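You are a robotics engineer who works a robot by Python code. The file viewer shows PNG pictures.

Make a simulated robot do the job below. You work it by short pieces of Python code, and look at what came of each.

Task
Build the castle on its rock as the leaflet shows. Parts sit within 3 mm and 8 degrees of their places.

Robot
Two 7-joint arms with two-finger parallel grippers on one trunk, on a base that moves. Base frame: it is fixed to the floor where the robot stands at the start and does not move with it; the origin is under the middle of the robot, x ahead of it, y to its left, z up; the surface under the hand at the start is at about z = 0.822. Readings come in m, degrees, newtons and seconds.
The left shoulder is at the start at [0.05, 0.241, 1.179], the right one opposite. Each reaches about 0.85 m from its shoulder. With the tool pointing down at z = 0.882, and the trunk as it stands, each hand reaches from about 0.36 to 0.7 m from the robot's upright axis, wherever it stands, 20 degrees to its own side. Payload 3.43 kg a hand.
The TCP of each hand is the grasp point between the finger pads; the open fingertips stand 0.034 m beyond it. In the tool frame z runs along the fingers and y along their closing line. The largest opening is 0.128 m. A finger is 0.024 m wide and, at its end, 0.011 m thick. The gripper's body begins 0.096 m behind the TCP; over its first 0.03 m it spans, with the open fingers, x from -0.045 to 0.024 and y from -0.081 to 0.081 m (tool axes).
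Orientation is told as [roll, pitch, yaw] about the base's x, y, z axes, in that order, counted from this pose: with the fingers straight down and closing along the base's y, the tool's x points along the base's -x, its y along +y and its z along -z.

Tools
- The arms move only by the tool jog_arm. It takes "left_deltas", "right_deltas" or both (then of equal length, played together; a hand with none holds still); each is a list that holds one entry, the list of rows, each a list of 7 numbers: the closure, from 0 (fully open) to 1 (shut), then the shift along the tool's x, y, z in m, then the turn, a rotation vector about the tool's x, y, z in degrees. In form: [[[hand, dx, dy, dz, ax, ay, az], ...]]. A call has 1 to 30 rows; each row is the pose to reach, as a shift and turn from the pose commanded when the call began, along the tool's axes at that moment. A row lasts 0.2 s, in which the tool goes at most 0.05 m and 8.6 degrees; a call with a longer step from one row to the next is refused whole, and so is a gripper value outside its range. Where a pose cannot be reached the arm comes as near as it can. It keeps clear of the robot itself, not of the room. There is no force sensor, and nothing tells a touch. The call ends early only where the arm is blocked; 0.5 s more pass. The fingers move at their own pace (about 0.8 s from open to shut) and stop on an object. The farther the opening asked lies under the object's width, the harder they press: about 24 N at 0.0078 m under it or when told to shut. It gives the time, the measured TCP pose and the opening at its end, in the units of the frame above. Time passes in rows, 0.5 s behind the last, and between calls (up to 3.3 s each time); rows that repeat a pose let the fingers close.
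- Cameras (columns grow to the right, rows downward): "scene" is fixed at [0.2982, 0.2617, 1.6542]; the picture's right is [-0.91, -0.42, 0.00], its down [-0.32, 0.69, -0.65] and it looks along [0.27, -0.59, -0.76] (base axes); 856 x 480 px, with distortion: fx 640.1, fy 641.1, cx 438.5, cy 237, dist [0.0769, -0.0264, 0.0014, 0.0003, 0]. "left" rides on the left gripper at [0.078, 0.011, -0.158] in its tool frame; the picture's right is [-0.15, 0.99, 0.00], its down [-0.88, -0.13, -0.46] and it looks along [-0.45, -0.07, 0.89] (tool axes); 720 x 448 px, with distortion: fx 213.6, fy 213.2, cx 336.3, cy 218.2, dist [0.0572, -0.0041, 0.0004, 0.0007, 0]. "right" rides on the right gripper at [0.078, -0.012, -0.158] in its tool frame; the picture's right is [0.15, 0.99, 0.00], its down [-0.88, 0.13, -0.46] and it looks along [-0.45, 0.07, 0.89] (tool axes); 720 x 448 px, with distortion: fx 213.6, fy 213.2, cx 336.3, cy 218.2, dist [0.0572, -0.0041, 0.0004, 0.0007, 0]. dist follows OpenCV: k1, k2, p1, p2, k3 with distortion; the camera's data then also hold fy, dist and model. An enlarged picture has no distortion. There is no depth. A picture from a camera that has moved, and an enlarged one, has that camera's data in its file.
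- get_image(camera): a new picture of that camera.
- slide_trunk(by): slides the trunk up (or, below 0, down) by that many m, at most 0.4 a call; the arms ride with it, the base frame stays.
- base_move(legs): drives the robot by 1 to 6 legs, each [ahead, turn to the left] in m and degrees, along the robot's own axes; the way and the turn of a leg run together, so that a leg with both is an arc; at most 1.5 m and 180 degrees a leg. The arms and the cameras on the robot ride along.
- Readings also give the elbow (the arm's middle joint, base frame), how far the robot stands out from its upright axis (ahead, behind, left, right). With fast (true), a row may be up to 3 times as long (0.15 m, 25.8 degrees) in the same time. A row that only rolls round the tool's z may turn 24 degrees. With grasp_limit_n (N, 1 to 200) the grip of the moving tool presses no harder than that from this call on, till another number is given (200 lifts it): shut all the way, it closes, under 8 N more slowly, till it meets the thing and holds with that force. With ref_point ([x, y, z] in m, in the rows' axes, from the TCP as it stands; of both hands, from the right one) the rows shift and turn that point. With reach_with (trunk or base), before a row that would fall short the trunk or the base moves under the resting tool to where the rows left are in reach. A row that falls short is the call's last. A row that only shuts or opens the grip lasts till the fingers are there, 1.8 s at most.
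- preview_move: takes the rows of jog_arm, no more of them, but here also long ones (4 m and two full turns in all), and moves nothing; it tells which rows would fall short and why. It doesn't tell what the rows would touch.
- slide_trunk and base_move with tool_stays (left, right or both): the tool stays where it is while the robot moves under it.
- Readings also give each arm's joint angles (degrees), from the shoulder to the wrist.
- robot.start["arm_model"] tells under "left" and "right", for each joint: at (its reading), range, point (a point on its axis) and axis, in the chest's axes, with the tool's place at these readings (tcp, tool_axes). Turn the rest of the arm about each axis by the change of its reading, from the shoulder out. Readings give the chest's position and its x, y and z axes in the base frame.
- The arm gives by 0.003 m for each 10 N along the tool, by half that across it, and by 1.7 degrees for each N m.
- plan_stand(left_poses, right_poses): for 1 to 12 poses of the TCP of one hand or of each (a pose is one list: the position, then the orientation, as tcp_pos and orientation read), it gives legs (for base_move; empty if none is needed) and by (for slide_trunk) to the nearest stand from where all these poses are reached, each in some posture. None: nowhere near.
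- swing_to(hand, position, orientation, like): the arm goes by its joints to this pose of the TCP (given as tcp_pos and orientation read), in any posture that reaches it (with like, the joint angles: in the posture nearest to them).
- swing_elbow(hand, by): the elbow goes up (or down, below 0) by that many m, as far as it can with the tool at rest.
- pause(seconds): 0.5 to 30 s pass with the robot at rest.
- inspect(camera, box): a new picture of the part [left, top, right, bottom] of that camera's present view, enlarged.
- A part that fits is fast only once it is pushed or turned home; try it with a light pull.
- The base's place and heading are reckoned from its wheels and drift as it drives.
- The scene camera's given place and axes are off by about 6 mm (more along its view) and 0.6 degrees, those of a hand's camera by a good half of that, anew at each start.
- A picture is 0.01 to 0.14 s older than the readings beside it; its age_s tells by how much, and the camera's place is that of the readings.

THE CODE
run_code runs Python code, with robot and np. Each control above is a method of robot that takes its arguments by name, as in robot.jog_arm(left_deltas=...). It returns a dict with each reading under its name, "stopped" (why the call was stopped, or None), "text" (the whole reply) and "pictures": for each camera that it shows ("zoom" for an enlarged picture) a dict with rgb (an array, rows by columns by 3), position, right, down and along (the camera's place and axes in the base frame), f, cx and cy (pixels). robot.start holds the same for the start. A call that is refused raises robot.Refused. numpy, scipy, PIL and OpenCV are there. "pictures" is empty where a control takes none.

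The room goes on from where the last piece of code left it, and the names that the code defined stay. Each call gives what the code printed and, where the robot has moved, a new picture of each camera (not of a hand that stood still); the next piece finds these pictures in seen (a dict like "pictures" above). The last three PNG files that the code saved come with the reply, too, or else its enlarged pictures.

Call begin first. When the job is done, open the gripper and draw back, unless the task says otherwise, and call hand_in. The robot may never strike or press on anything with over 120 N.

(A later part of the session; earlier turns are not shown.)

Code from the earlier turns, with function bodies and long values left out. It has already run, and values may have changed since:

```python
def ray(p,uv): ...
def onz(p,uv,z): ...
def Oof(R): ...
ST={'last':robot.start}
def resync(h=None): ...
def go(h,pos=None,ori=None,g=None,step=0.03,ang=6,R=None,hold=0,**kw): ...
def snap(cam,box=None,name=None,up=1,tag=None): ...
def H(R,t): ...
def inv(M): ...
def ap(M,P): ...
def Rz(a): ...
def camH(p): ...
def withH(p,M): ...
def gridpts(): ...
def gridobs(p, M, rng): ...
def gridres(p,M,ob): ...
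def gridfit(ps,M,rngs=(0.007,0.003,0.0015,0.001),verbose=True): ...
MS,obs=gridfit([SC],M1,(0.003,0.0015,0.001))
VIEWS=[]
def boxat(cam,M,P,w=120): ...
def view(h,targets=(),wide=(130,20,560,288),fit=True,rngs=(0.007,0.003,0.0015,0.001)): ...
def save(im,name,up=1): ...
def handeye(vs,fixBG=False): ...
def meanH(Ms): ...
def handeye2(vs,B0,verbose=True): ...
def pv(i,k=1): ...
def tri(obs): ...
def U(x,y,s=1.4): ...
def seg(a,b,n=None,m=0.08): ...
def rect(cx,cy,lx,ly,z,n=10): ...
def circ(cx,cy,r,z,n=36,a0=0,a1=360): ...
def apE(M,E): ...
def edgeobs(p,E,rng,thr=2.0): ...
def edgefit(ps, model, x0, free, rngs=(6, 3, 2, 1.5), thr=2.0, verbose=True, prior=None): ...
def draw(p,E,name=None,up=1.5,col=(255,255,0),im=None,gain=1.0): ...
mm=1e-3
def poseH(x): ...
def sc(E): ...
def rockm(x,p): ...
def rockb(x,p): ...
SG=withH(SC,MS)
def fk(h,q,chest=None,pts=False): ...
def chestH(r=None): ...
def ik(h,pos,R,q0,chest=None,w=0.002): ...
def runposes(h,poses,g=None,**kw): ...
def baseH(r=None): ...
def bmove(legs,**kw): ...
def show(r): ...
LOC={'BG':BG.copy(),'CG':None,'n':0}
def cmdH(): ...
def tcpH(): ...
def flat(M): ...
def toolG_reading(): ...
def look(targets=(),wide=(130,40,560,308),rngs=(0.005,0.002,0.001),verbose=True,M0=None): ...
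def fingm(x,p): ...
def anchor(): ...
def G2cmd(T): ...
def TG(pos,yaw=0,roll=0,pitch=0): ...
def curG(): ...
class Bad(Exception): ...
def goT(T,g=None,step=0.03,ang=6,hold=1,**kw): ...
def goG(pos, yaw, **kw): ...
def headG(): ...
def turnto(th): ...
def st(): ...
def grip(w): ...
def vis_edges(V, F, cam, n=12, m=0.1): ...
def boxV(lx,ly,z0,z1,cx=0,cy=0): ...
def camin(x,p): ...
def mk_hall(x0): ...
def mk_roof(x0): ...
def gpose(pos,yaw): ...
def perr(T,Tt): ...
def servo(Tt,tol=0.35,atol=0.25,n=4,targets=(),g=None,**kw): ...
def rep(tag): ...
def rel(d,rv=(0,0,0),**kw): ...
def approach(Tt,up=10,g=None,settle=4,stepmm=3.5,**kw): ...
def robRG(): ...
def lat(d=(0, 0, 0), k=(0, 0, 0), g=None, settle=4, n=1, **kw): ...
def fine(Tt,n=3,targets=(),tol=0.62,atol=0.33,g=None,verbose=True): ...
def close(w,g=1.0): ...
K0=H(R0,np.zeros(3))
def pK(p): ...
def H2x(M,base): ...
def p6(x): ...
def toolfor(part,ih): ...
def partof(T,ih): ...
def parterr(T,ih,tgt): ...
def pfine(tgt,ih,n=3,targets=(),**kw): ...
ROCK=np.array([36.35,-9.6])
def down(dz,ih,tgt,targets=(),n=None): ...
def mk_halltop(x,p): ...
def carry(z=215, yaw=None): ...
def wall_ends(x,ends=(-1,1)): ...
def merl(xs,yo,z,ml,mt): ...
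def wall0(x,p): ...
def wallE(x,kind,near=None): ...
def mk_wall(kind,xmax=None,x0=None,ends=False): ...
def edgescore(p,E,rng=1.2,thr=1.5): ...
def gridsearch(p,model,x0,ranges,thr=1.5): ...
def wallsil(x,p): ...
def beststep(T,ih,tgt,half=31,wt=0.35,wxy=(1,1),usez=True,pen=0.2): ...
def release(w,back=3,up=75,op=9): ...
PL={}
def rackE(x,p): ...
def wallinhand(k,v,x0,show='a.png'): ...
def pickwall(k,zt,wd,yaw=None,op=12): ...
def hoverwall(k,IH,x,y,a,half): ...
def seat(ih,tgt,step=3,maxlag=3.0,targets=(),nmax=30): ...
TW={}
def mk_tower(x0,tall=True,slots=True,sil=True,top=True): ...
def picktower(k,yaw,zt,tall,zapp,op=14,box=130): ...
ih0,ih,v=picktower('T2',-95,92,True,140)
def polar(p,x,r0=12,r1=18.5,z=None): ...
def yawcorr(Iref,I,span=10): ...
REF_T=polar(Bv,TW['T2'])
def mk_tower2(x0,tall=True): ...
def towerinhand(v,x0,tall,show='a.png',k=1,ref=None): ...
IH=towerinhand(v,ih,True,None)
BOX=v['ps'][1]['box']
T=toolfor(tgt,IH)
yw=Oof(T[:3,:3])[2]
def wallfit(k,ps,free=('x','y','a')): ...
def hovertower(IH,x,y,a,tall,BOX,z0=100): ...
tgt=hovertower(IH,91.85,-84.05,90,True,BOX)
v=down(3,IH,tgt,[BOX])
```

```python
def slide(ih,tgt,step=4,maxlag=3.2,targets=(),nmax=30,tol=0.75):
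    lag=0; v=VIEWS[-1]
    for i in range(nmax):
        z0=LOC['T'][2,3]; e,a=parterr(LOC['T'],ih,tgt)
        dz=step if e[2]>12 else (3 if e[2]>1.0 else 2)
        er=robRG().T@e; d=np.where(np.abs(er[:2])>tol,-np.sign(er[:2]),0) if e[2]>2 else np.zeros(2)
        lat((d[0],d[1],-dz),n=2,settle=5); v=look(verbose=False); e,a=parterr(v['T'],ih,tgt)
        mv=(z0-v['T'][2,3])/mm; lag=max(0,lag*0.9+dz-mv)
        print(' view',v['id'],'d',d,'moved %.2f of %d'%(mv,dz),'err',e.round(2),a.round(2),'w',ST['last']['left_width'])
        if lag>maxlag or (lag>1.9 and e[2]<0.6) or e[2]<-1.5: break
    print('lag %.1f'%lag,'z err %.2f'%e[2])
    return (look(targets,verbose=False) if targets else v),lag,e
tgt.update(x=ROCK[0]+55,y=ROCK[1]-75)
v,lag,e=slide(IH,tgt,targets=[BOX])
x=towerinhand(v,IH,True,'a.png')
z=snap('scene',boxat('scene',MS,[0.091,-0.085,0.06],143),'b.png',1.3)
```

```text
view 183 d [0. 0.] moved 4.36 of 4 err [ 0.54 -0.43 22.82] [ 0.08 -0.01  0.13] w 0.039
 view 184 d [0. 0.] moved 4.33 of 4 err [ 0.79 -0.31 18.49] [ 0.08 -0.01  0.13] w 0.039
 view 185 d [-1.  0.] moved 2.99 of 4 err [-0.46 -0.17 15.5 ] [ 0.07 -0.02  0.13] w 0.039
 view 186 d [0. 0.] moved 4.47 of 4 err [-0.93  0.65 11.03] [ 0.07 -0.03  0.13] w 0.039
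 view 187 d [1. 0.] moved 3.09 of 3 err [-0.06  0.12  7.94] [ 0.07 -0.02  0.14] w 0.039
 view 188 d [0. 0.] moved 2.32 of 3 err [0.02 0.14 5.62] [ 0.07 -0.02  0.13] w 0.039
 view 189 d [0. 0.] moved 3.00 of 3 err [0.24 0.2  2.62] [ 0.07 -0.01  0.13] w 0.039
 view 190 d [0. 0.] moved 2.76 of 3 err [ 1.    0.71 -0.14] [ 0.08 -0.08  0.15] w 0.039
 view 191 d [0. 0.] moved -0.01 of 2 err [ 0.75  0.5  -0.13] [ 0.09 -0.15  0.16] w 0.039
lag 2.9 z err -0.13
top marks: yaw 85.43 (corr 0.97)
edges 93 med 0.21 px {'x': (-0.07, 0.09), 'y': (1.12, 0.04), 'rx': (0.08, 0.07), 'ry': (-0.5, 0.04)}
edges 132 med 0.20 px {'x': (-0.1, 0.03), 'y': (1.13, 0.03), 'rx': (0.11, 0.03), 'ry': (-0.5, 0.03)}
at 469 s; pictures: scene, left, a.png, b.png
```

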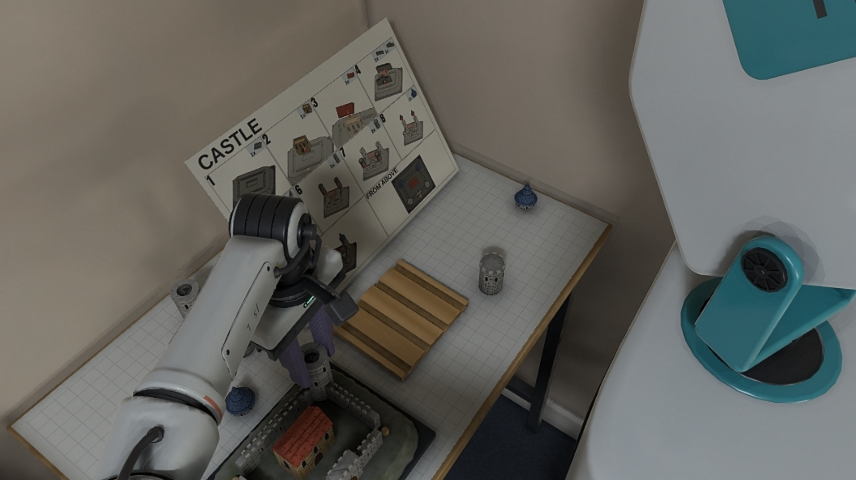

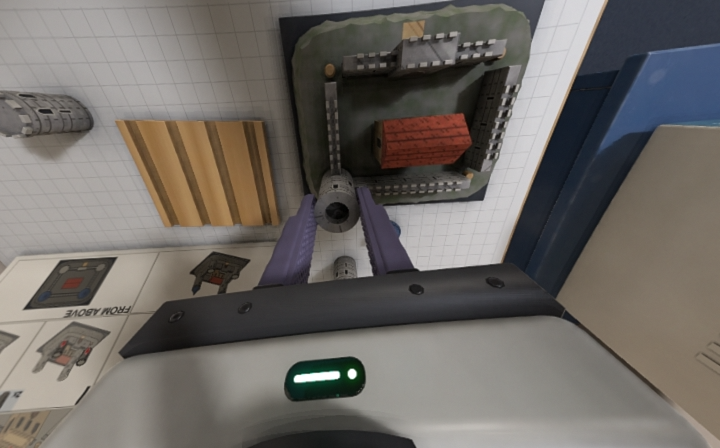

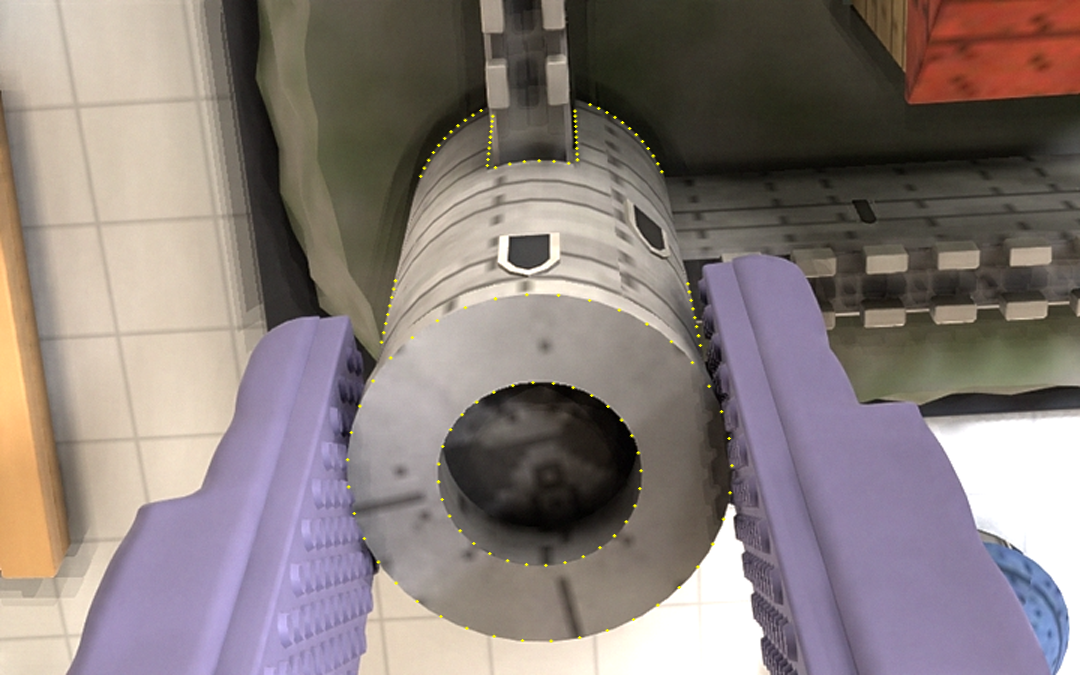

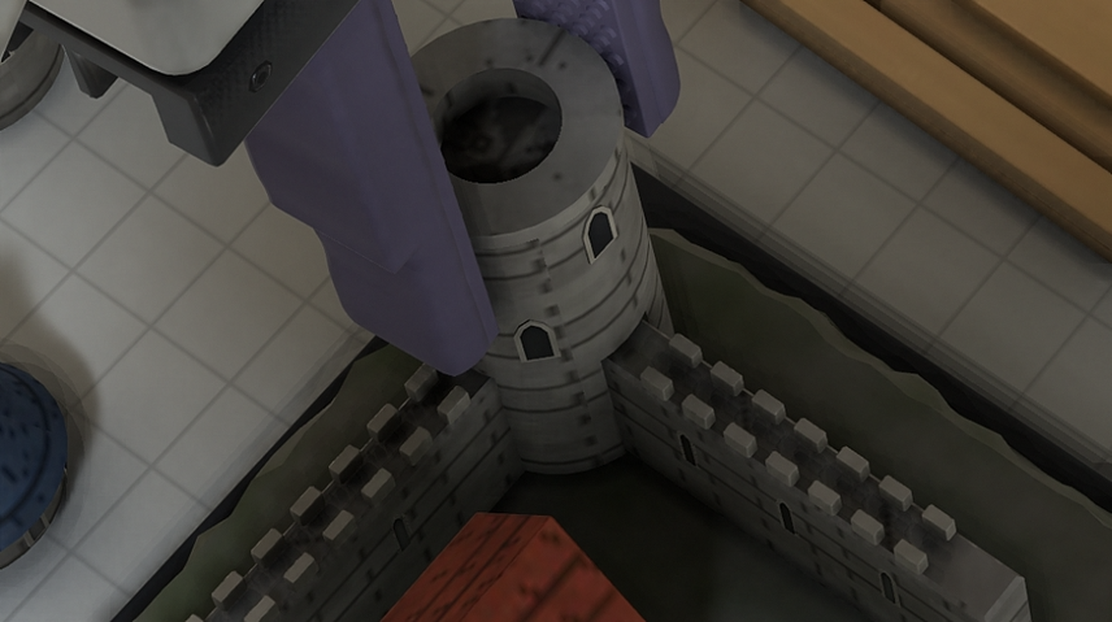

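```python
release(40,back=3,up=90,op=14)
v=look([([0.091,-0.085,0.1],130)])
x=dict(TW['T2'],x=92,y=-84.1,z=40,a=90)
PL_T={}
PL_T['BR']=edgefit([pv(v['id'])],mk_tower(x,True,sil=False),x,['x','y','a'],rngs=(4,2,1.5),thr=1.0)
d=ray(SG,(185,161))[0]; t=(-0.1615-MS[1,3])/d[1]; print('leaflet top left',MS[:3,3]+t*d)
print('stand foot',onz(SG,(218,270),0))
carry(225); turnto(-14)
goG([230,-20,190],0,g=grip(128),hold=5); st()
T1=[0.339,-0.077,0.04]; S1=[0.252,-0.081,0.03]; SP1=[0.183,-0.016,0.02]
va=look([(T1,130),(S1,120),(SP1,110)],rngs=(0.008,0.004,0.002,0.001))
for i,n in zip((1,2,3),'abc'): save(va['ps'][i]['rgb'],n+'.png',1.3)
```

```text
view 193 n 853 r 0.07 prior err [ 1.1 -0.3  0.5] toolG [ 91.91 -84.45 221.45] [-0.4  -0.1   4.37]
edges 91 med 0.09 px {'x': (92.2, 0.02), 'y': (-84.72, 0.02), 'a': (90.21, 0.21)}
leaflet top left [ 0.352  -0.1615  0.2566]
stand foot [[ 0.3872 -0.1602  0.    ]]
base [0.1425, -0.0418, -24.9] stands out [0.475, 0.28, 0.459, 0.388] stopped None
headG -14.1 baseG [-0.3883 -0.167 ] toolG [  61. -147.  226.] [ -0.  -0. -14.]
toolG(read) [227.8 -20.  191.8] [-0.  -0.2  0.1] w 0.1282 q [100.2, 40.8, -94.7, 71.9, -83.4, 94.1, -134.7] elbG [0.   0.18 0.4 ]
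view 194 n 1032 r 0.19 prior err [-0.5 -0.9 -0.7] toolG [227.36 -20.85 191.1 ] [ 0.07 -0.19  0.16]
at 482 s; pictures: scene, right, left, a.png, b.png, c.png
```

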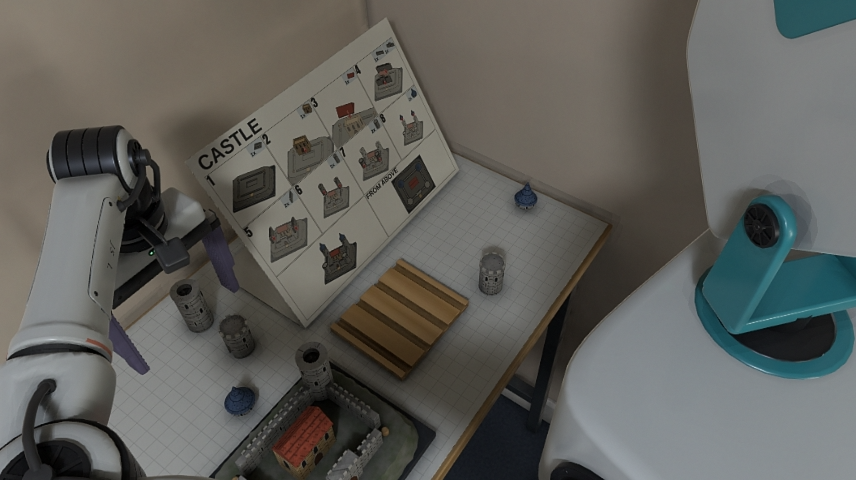

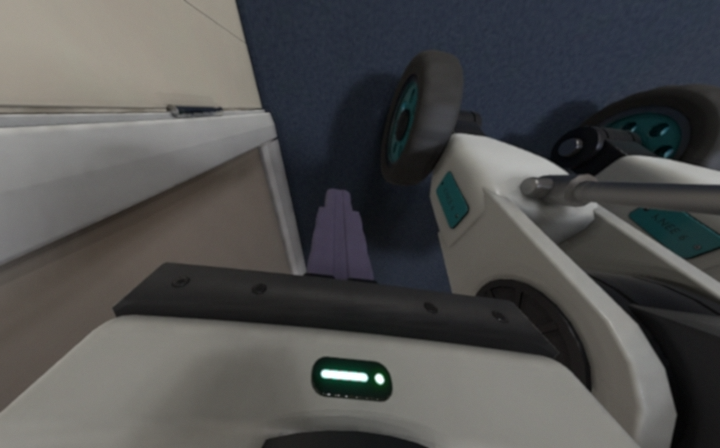

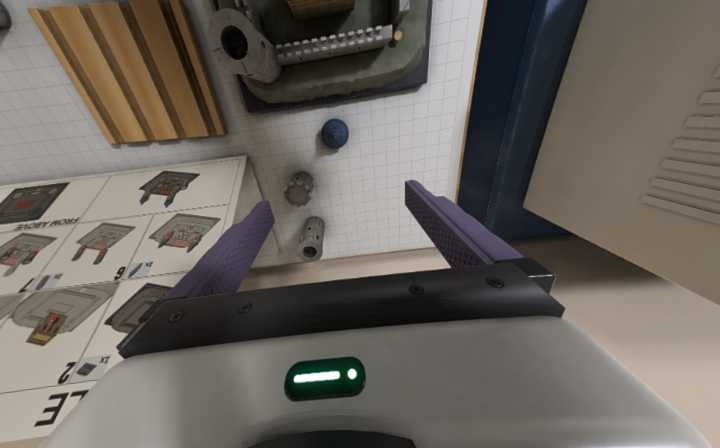

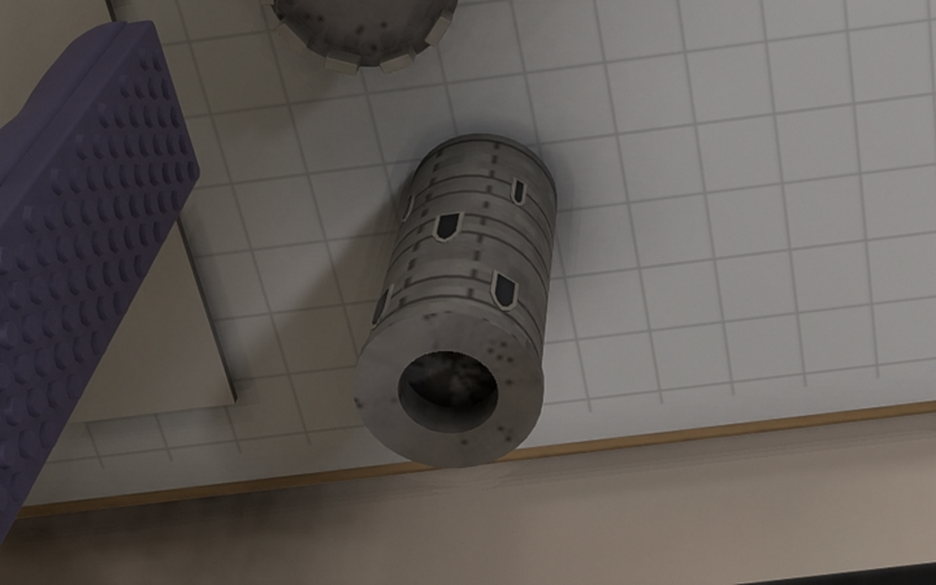

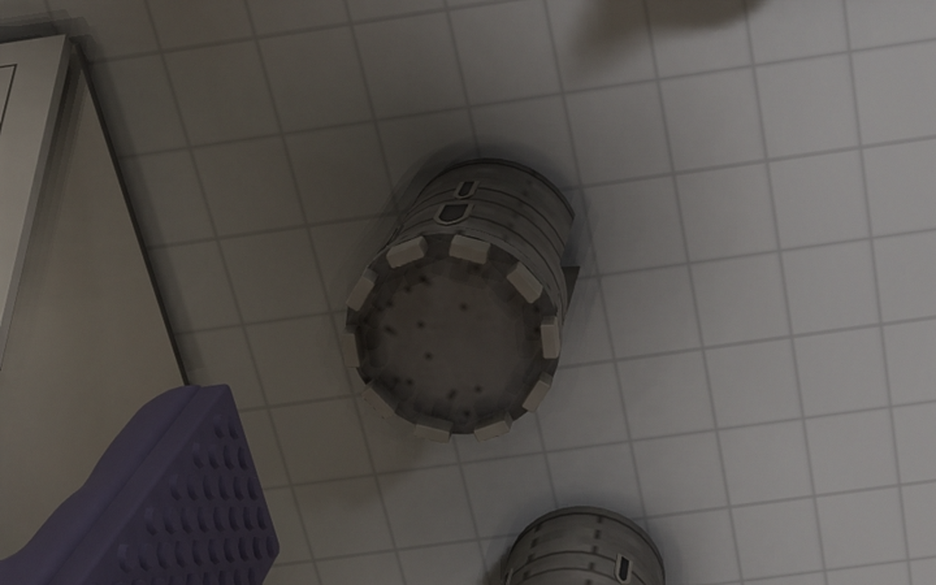

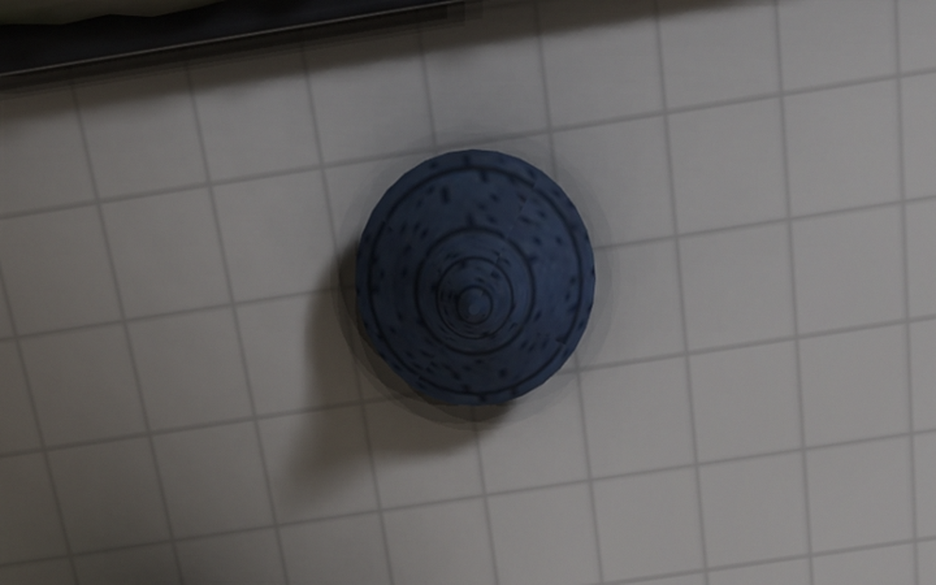

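```python
goG([200,-20,215],130); 
P=ap(inv(LOC['BG'])@baseH(),[0.47,0.30,0]); print(P)
goG([200,-10,215],270)
# turn the base a little under the resting tool, for reach
d=float(-30-headG()); r=robot.base_move(legs=[[0,d]],tool_stays='left'); ST['last']=r; resync(); anchor(); LOC['n']=0; print(r['stopped'],headG()); st()
goG([270,-20,190],270,hold=5); st()
vb=look([(T1,130),(S1,120),(SP1,110)],rngs=(0.008,0.004,0.002,0.001))
goG([345,-20,190],270,hold=5); st()
vc=look([(T1,130),(S1,120)])
save(vb['ps'][2]['rgb'],'a.png',1.3);save(vc['ps'][1]['rgb'],'b.png',1.3);save(vc['ps'][2]['rgb'],'c.png',1.3)
```

```text
[ 0.1403  0.0081 -0.8234]
None -30.342623929371136
toolG(read) [200.8 -13.1 214.5] [  0.2   0.3 -90.2] w 0.1282 q [121.1, 71.9, -111.9, 96.8, -80.3, 96.8, 143.6] elbG [0.01 0.21 0.41]
toolG(read) [269.7 -19.8 190.4] [  0.1   0.1 -90.2] w 0.1282 q [113.5, 62.8, -112.0, 77.9, -79.7, 91.3, 133.2] elbG [0.04 0.17 0.41]
view 195 n 983 r 0.15 prior err [0.3 4.2 0.4] toolG [269.98 -15.61 190.81] [  0.05   0.02 -90.14]
toolG(read) [345.9 -21.6 191.2] [  0.    0.2 -89.6] w 0.1282 q [106.1, 48.1, -110.3, 47.4, -76.9, 91.4, 117.9] elbG [0.07 0.1  0.41]
view 196 n 808 r 0.12 prior err [-0.5  0.8 -1. ] toolG [345.39 -20.78 190.19] [ -0.04   0.18 -89.65]
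at 498 s; pictures: scene, right, left, a.png, b.png, c.png
```

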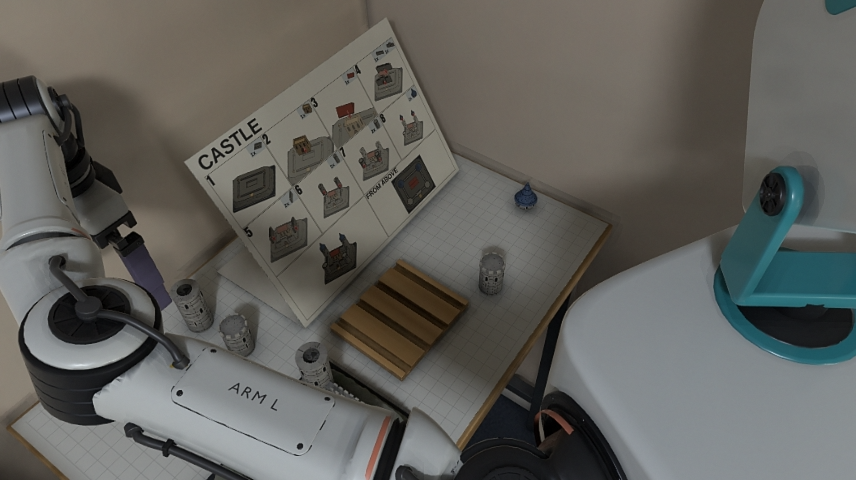

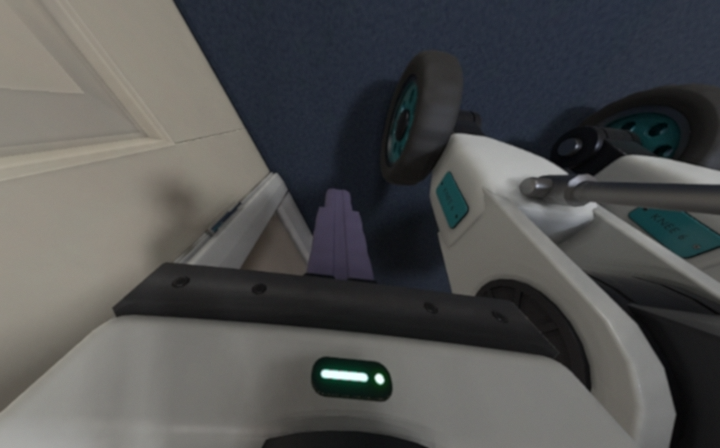

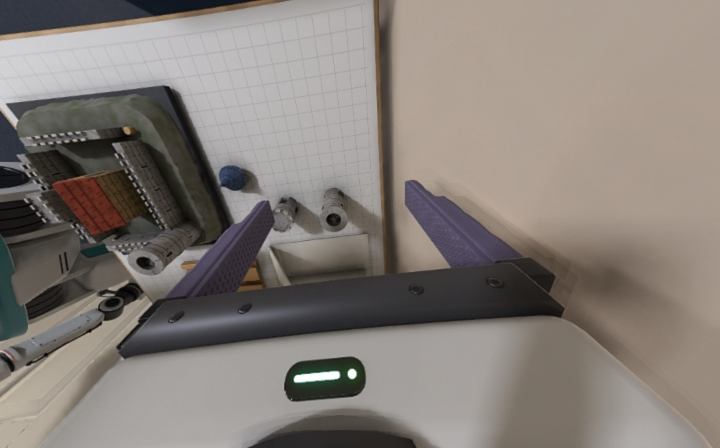

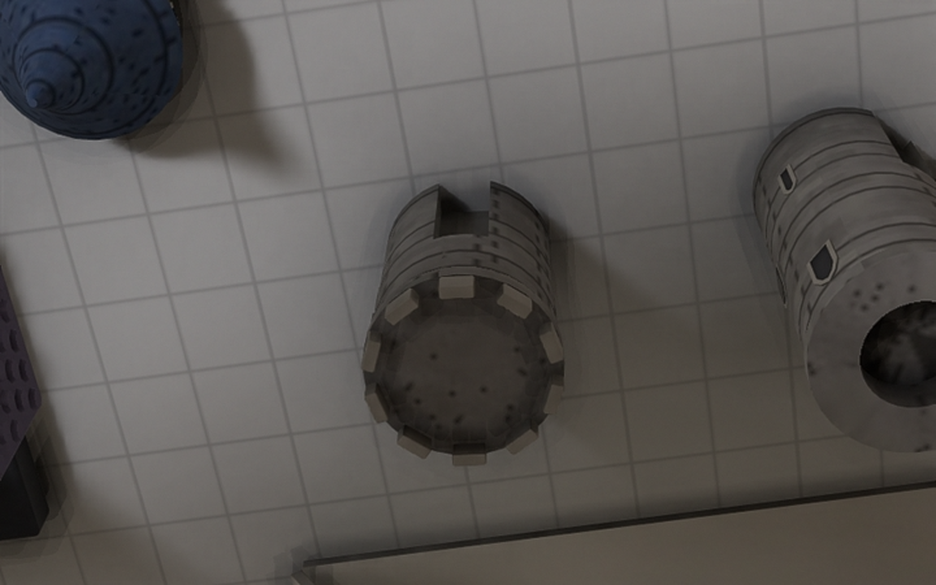

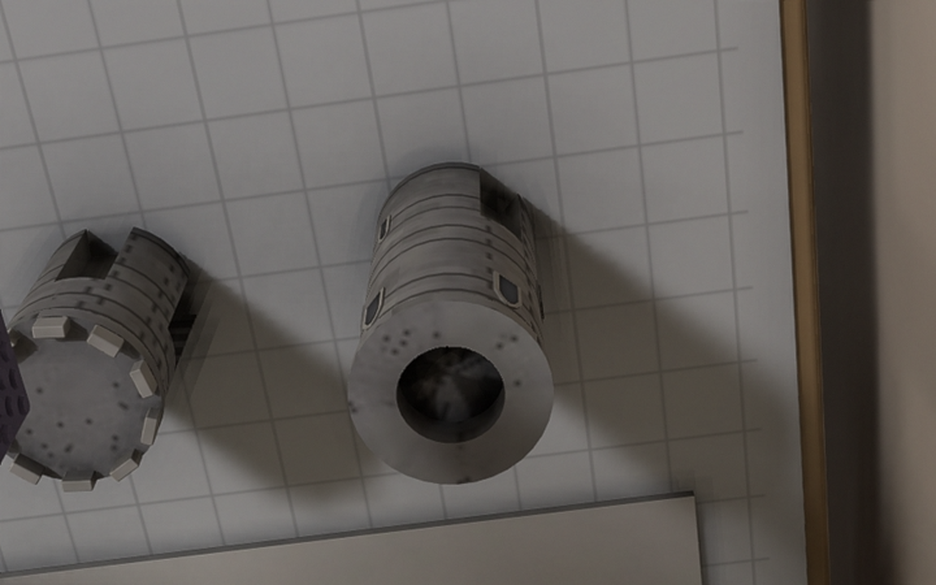

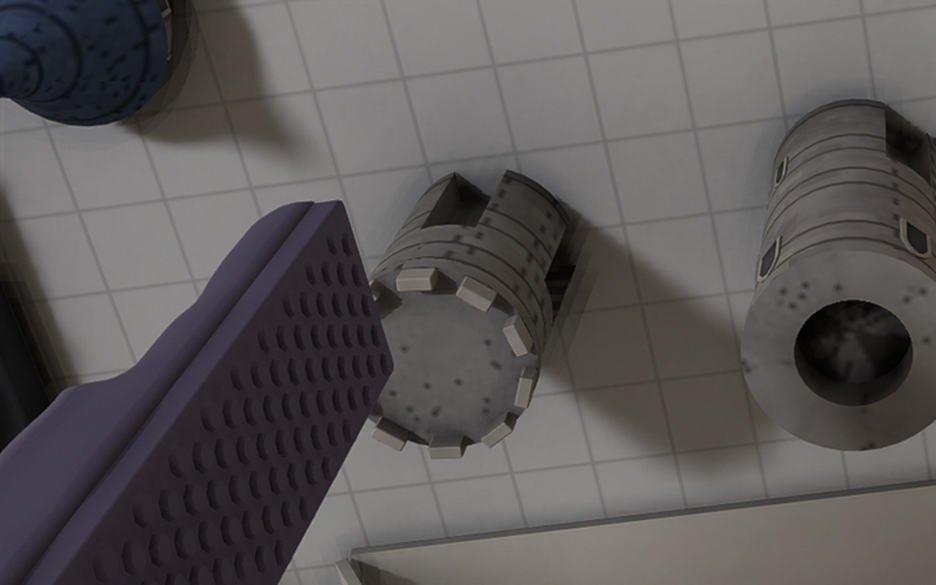

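```python
go('left',g=grip(54),hold=2)
ps=[pv(194,1),pv(195,1),pv(196,1)]
print(tri([(ps[0],U(448,392,1.3)),(ps[2],U(451,394,1.3))]), onz(ps[2],U(480,168,1.3),0))
c,_=tri([(ps[0],U(448,392,1.3)),(ps[2],U(451,394,1.3))]); e_=onz(ps[2],U(480,168,1.3),0)[0]
a0=np.degrees(np.arctan2(e_[1]-c[1],e_[0]-c[0]))-17.3-90; print(a0)
t0=dict(TW['T2'],x=c[0]/mm,y=c[1]/mm,a=a0,sw=11.35,sh=33,H=84,Rb=19)
t0=edgefit(ps,mk_tower(t0),t0,['x','y','a'],rngs=(6,4,2,1.5),thr=1.0)
TW['T1']=edgefit(ps,mk_tower(t0),t0,['x','y','a','H','R','r'],rngs=(2,1.5),thr=1.0)
draw(ps[2],mk_tower(t0)(TW['T1'],ps[2]),'a.png',gain=2)
ps=[pv(194,2),pv(195,2),pv(196,2)]
e_=onz(ps[1],[U(441,185,1.3),U(491,181,1.3)],0); print(e_)
c=onz(ps[1],U(463,371,1.3),0.061)[0]; m=e_.mean(0); a0=np.degrees(np.arctan2(m[1]-c[1],m[0]-c[0]))-90; print(c,a0)
s0=dict(TW['S2'],x=c[0]/mm,y=c[1]/mm,a=a0,m0=-18)
s0=edgefit(ps,mk_tower(s0,False),s0,['x','y','a'],rngs=(6,4,2,1.5),thr=1.0)
TW['S1']=edgefit(ps,mk_tower(s0,False),s0,['x','y','a','m0','mh'],rngs=(3,2,1.5),thr=1.0)
draw(ps[1],mk_tower(s0,False)(TW['S1'],ps[1]),'b.png',gain=2)
```

```text
(array([ 0.3338, -0.0768,  0.0836]), np.float64(7.516051756742547e-05)) [[ 0.3422 -0.0604  0.    ]]
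-44.43758495020917
edges 289 med 0.17 px {'x': (333.58, 0.02), 'y': (-76.77, 0.02), 'a': (-43.77, 0.15)}
edges 290 med 0.13 px {'x': (333.6, 0.02), 'y': (-76.81, 0.02), 'a': (-43.73, 0.15), 'H': (83.91, 0.05), 'R': (19.94, 0.02), 'r': (10.52, 0.02)}
[[ 0.2463 -0.0629  0.    ]
 [ 0.2575 -0.0636  0.    ]]
[ 0.2502 -0.0793  0.061 ] -5.962167295647859
edges 322 med 0.28 px {'x': (249.9, 0.02), 'y': (-80.84, 0.02), 'a': (-5.41, 0.08)}
edges 319 med 0.23 px {'x': (249.89, 0.02), 'y': (-80.89, 0.02), 'a': (-5.44, 0.11), 'm0': (-17.91, 0.15), 'mh': (6.82, 0.05)}
at 500 s; pictures: scene, left, a.png, b.png
```

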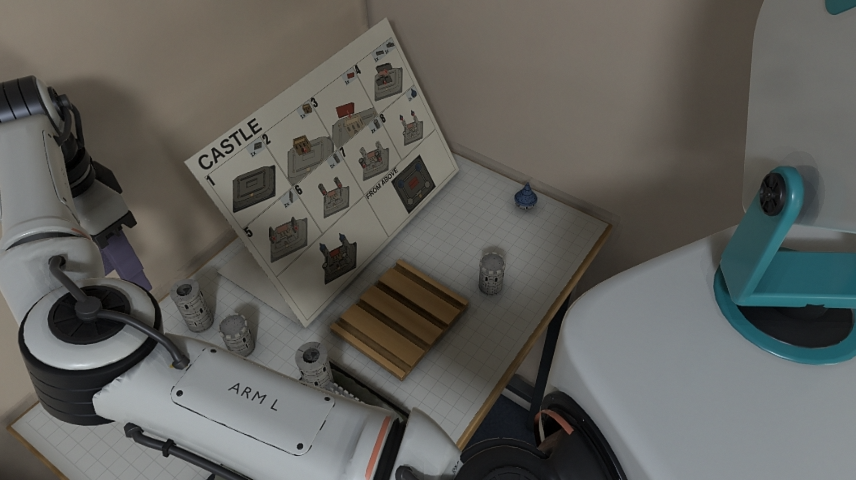

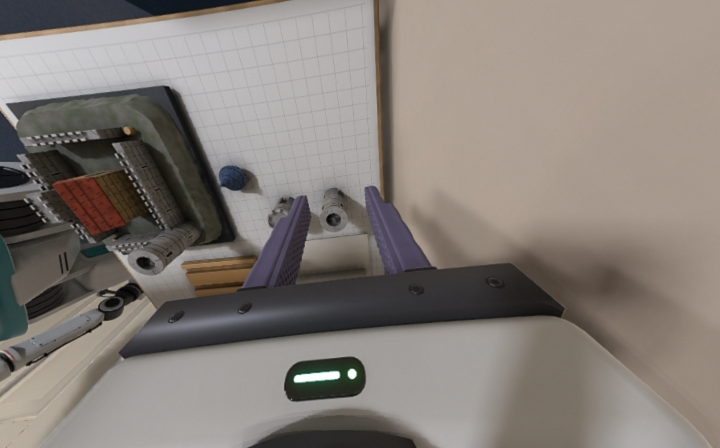

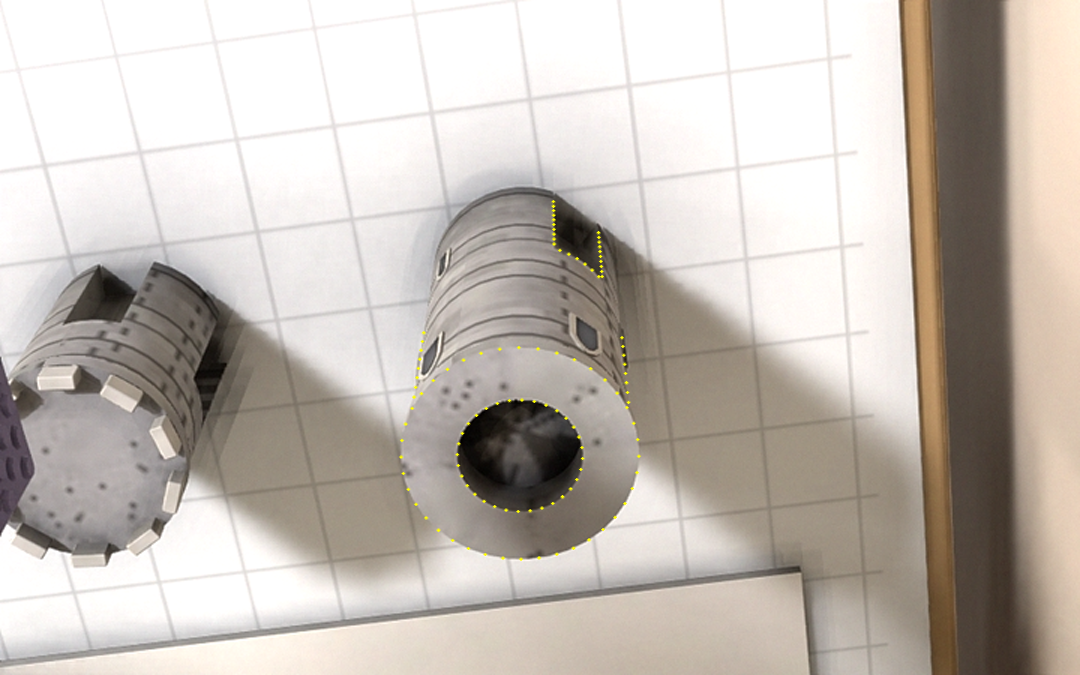

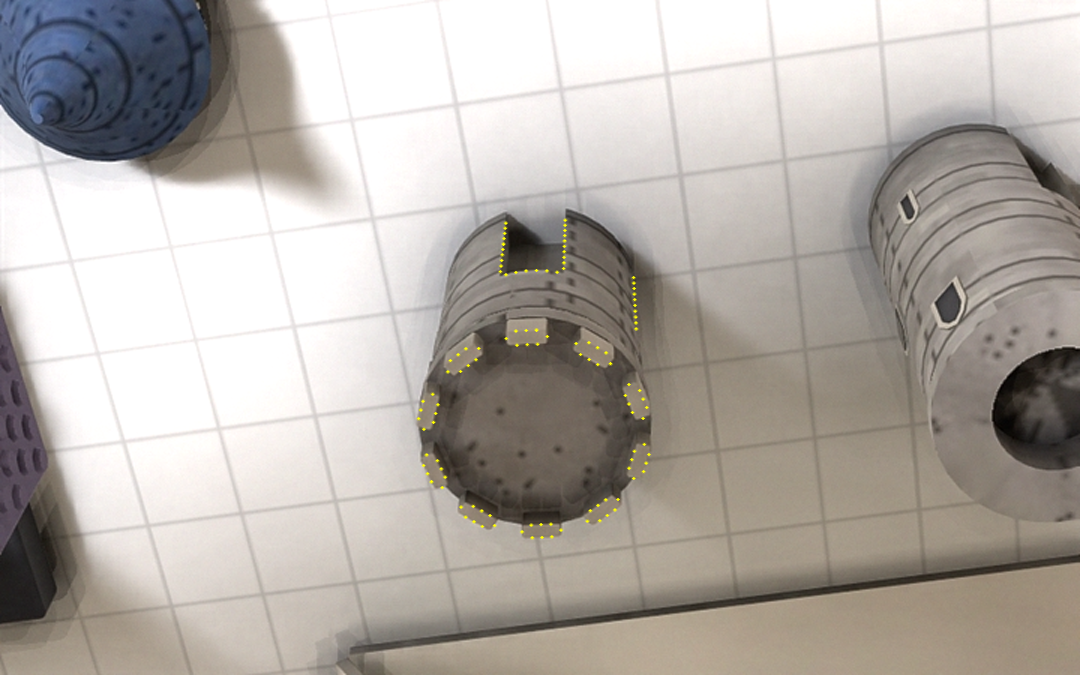

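```python
REF_T=polar(pv(196,1),TW['T1'])
goG([330,-50,175],260,hold=4); v=look()
_tih=towerinhand
def picktower(k,yaw,zt,tall,zapp,op=14,box=130):
    global REF_T
    w=TW[k]
    goG([w['x'],w['y'],zapp],yaw,g=grip(40+op),step=0.012,hold=6)
    P=[w['x']*mm,w['y']*mm,w['H']*mm*0.6]
    v=look([(P,box)]); st()
    w2=edgefit([pv(v['id'])],mk_tower(w,tall),w,['x','y','a'],rngs=(4,2,1.5),thr=1.0)
    assert abs(w2['x']-w['x'])<1 and abs(w2['y']-w['y'])<1
    if tall:
        w['a']=(w['a']+w2['a'])/2; REF_T=polar(pv(v['id']),dict(w2,a=w['a']-0.2))
    Tt=gpose([w['x'],w['y'],zt],yaw)@H(np.eye(3),[0,0.0003,0]); goT(Tt,step=0.005,hold=6)
    v=fine(Tt,n=4,tol=0.55)
    close(40)
    v=look([(P,box)])
    ih0=H2x(K0@inv(v['T'])@poseH(w),w); print('in hand',p6(ih0))
    ih=towerinhand(v,ih0,tall,None)
    lat((0,0,10),n=5); lat((0,0,30),n=5)
    v=look([(v['ps'][1]['box'])])
    return ih0,towerinhand(v,ih,tall),v
ih0,ih,v=picktower('T1',260,92,True,140)
```

```text
view 197 n 548 r 0.02 prior err [ 0.2 -0.9  0.9] toolG [330.49 -48.28 173.51] [   0.01   -0.44 -100.09]
view 198 n 541 r 0.07 prior err [-0.6  0.1  0.3] toolG [332.93 -78.01 140.29] [  -0.08    0.27 -100.09]
toolG(read) [333.4 -78.1 140.1] [  -0.1    0.3 -100.1] w 0.0541 q [101.7, 44.5, -111.8, 52.2, -75.4, 84.7, 115.5] elbG [0.08 0.08 0.4 ]
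edges 111 med 0.13 px {'x': (333.69, 0.02), 'y': (-76.82, 0.02), 'a': (-43.58, 0.14)}
 fine 199 errG [-0.61  0.59 -0.59] [ 0.27 -0.01 -0.09]
 fine 200 errG [-0.04 -0.32  0.45] [ 0.28 -0.01 -0.1 ]
width 0.0384
view 201 n 436 r 0.06 prior err [ 0.5 -0.3 -0.2] toolG [333.12 -76.92  92.24] [   0.24   -0.07 -100.1 ]
in hand [ -0.31   0.07 -92.24  -0.07   0.24  56.45]
top marks: yaw 56.11 (corr 0.94)
edges 96 med 0.16 px {'x': (-0.31, 0.09), 'y': (-0.0, 0.04), 'rx': (-0.06, 0.06), 'ry': (0.32, 0.05)}
edges 129 med 0.15 px {'x': (-0.22, 0.03), 'y': (0.03, 0.03), 'rx': (-0.1, 0.03), 'ry': (0.27, 0.03)}
view 202 n 522 r 0.06 prior err [-1.2  0.6  0.5] toolG [334.34 -77.19 132.93] [   0.23   -0.07 -100.1 ]
top marks: yaw 56.10 (corr 0.93)
edges 93 med 0.16 px {'x': (-0.31, 0.09), 'y': (-0.0, 0.04), 'rx': (-0.06, 0.06), 'ry': (0.32, 0.05)}
edges 128 med 0.15 px {'x': (-0.22, 0.03), 'y': (0.03, 0.03), 'rx': (-0.1, 0.03), 'ry': (0.26, 0.03)}
at 515 s; pictures: scene, left, a.png
```

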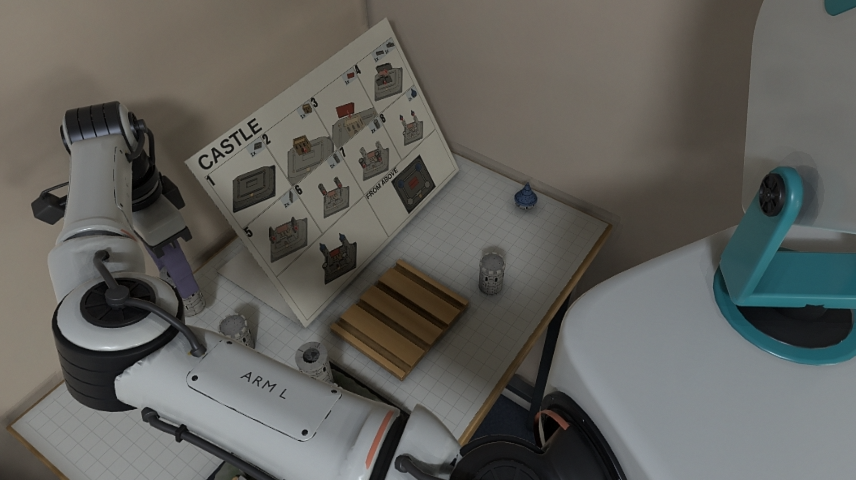

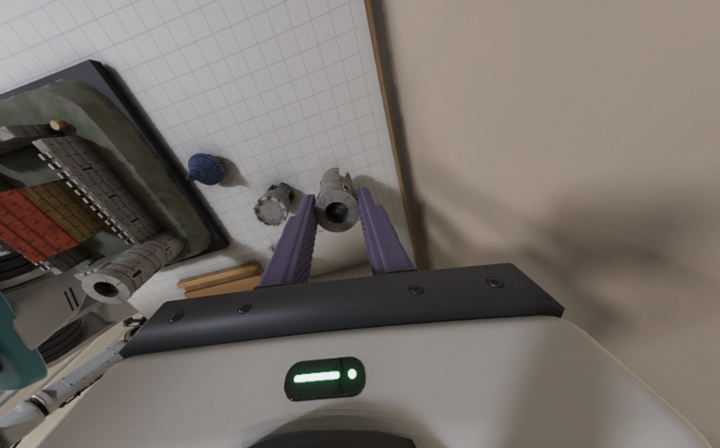

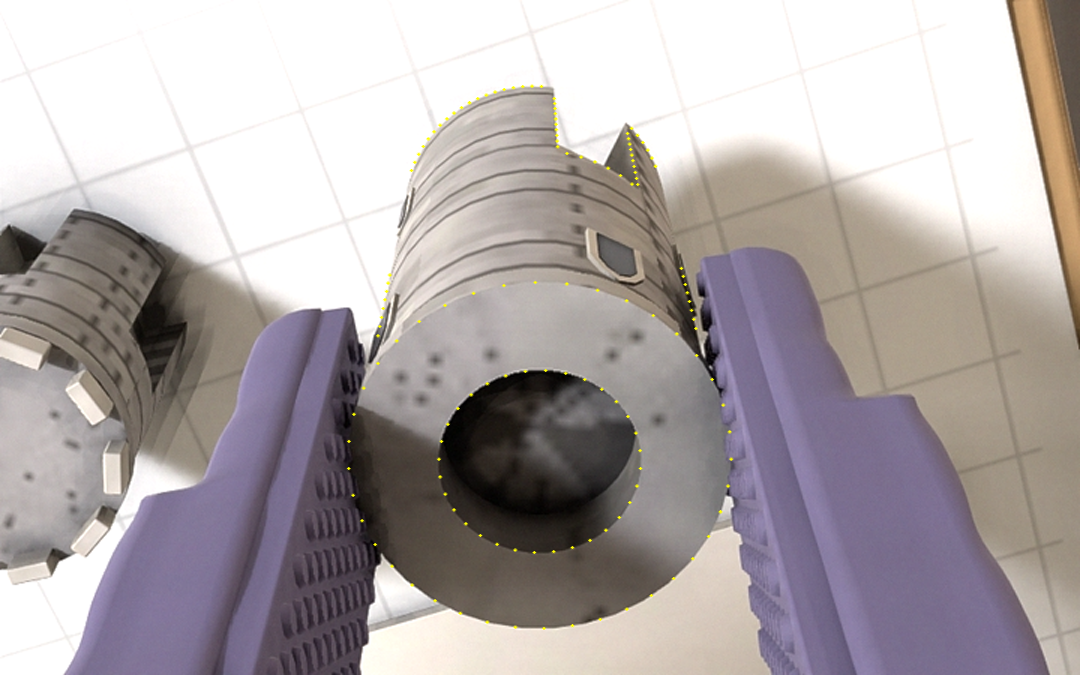

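```python
IH=dict(ih,x=-0.28,y=0.02,a=56.2); BOX=v['ps'][1]['box']
def turnstay(th):
    d=float(th-headG()); r=robot.base_move(legs=[[0,d]],tool_stays='left'); ST['last']=r; resync(); anchor(); LOC['n']=0; print(r['stopped'],'headG %.1f'%headG()); st()
goG([325,-65,200],260,step=0.015); goG([250,-20,245],250,step=0.02); goG([170,10,245],200,step=0.02)
turnstay(2)
tgt=dict(x=ROCK[0]+55,y=ROCK[1]+75,z=130,a=180)
T=toolfor(tgt,IH); yw=Oof(T[:3,:3])[2]; print(yw)
goG(T[:3,3]/mm,yw,step=0.02,hold=6)
v=look([BOX,([0.075,0.03,0.072],150)],rngs=(0.008,0.004,0.002,0.001)); st()
IH2=towerinhand(v,IH,True,None)
PL['L']=wallfit('L',[pv(v['id'],2)]); PL['A']=wallfit('A',[pv(v['id'],2)])
draw(pv(v['id'],2),np.vstack([mk_wall(k,ends=True)(PL[k],None) for k in 'LA']),'a.png',gain=1.8)
```

```text
None headG 2.8
toolG(read) [167.3  17.6 244.3] [  -0.1    0.  -159.1] w 0.0384 q [110.5, 22.0, -103.3, 65.3, -70.7, 93.3, 59.7] elbG [-0.08  0.19  0.46]
123.79949955582265
view 203 n 588 r 0.11 prior err [ 1.8 -3.9 -0.7] toolG [ 93.37  62.24 222.68] [  0.27   0.16 123.36]
toolG(read) [ 93.4  62.2 222.7] [  0.3   0.2 123.4] w 0.0384 q [108.8, 40.4, -98.3, 91.7, -75.4, 93.5, -8.4] elbG [-0.12  0.27  0.43]
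top marks: yaw 56.06 (corr 0.92)
edges 95 med 0.15 px {'x': (-0.29, 0.11), 'y': (-0.02, 0.04), 'rx': (-0.08, 0.06), 'ry': (0.3, 0.05)}
edges 130 med 0.19 px {'x': (-0.24, 0.04), 'y': (0.02, 0.04), 'rx': (-0.09, 0.03), 'ry': (0.26, 0.03)}
edges 94 med 0.16 px {'x': (91.68, 0.03), 'y': (-8.95, 0.03), 'a': (89.91, 0.06)}
edges 69 med 0.12 px {'x': (36.45, 0.04), 'y': (65.31, 0.03), 'a': (-0.07, 0.09)}
at 529 s; pictures: scene, right, left, a.png
```

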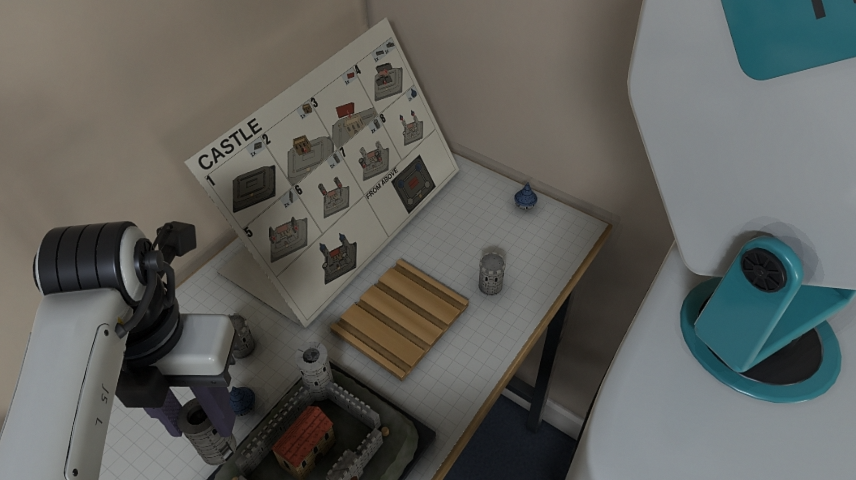

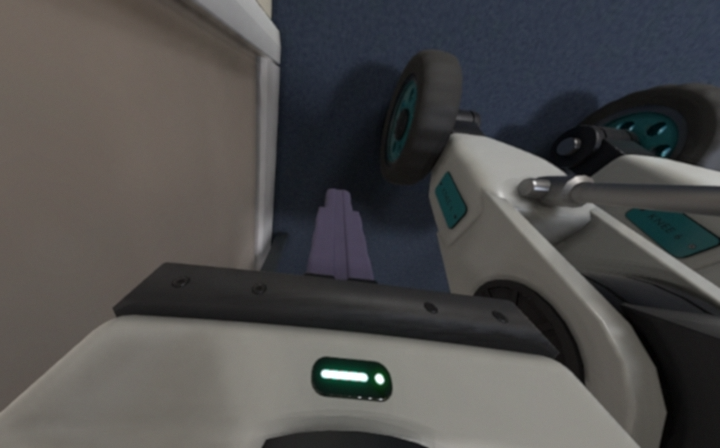

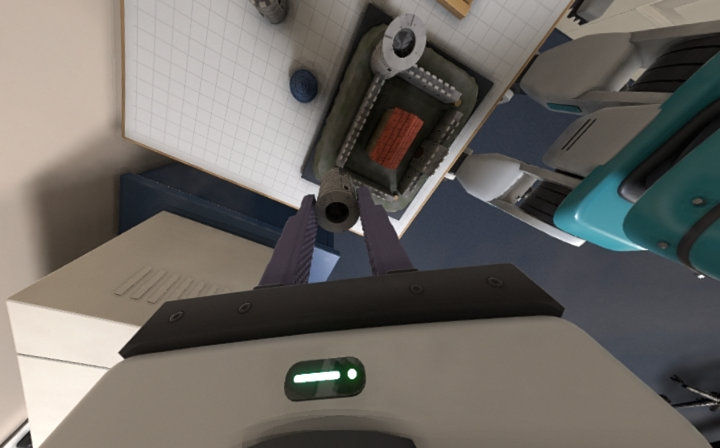

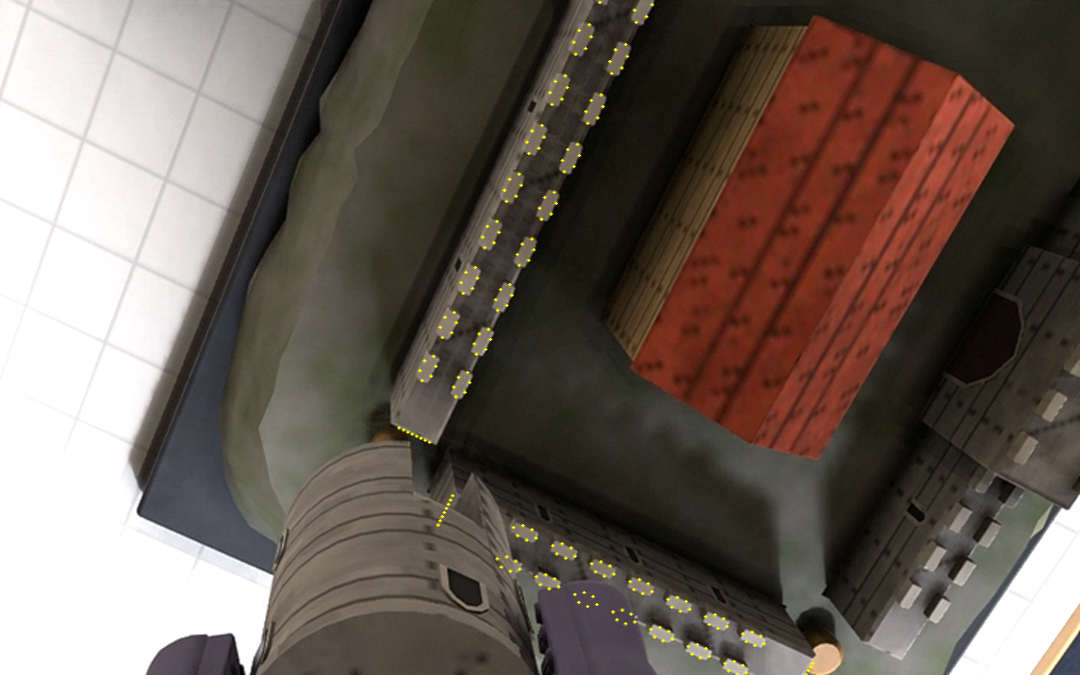

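```python
tgt=hovertower(IH,91.7,65.65,180,True,BOX)
```

```text
view 204 n 410 r 0.02 prior err [ 0.2 -0.8  0.2] toolG [ 92.59  66.11 192.18] [ -0.03  -0.4  123.66]
view 205 n 397 r 0.03 prior err [-0.1  0.4  1.6] toolG [ 92.58  65.11 173.69] [  0.42   0.08 123.71]
 view 206 part err [-0.5   0.23 -0.01] [0.12 0.24 0.39] step [0. 0. 0.] [0. 0. 0.] -> [-0.5   0.23 -0.01] [0.12 0.24 0.39]
top marks: yaw 56.04 (corr 0.91)
edges 95 med 0.13 px {'x': (-0.31, 0.11), 'y': (-0.04, 0.04), 'rx': (-0.08, 0.07), 'ry': (0.33, 0.05)}
edges 133 med 0.17 px {'x': (-0.26, 0.03), 'y': (0.01, 0.03), 'rx': (-0.08, 0.03), 'ry': (0.28, 0.02)}
at 535 s; pictures: scene, left, a.png, b.png
```

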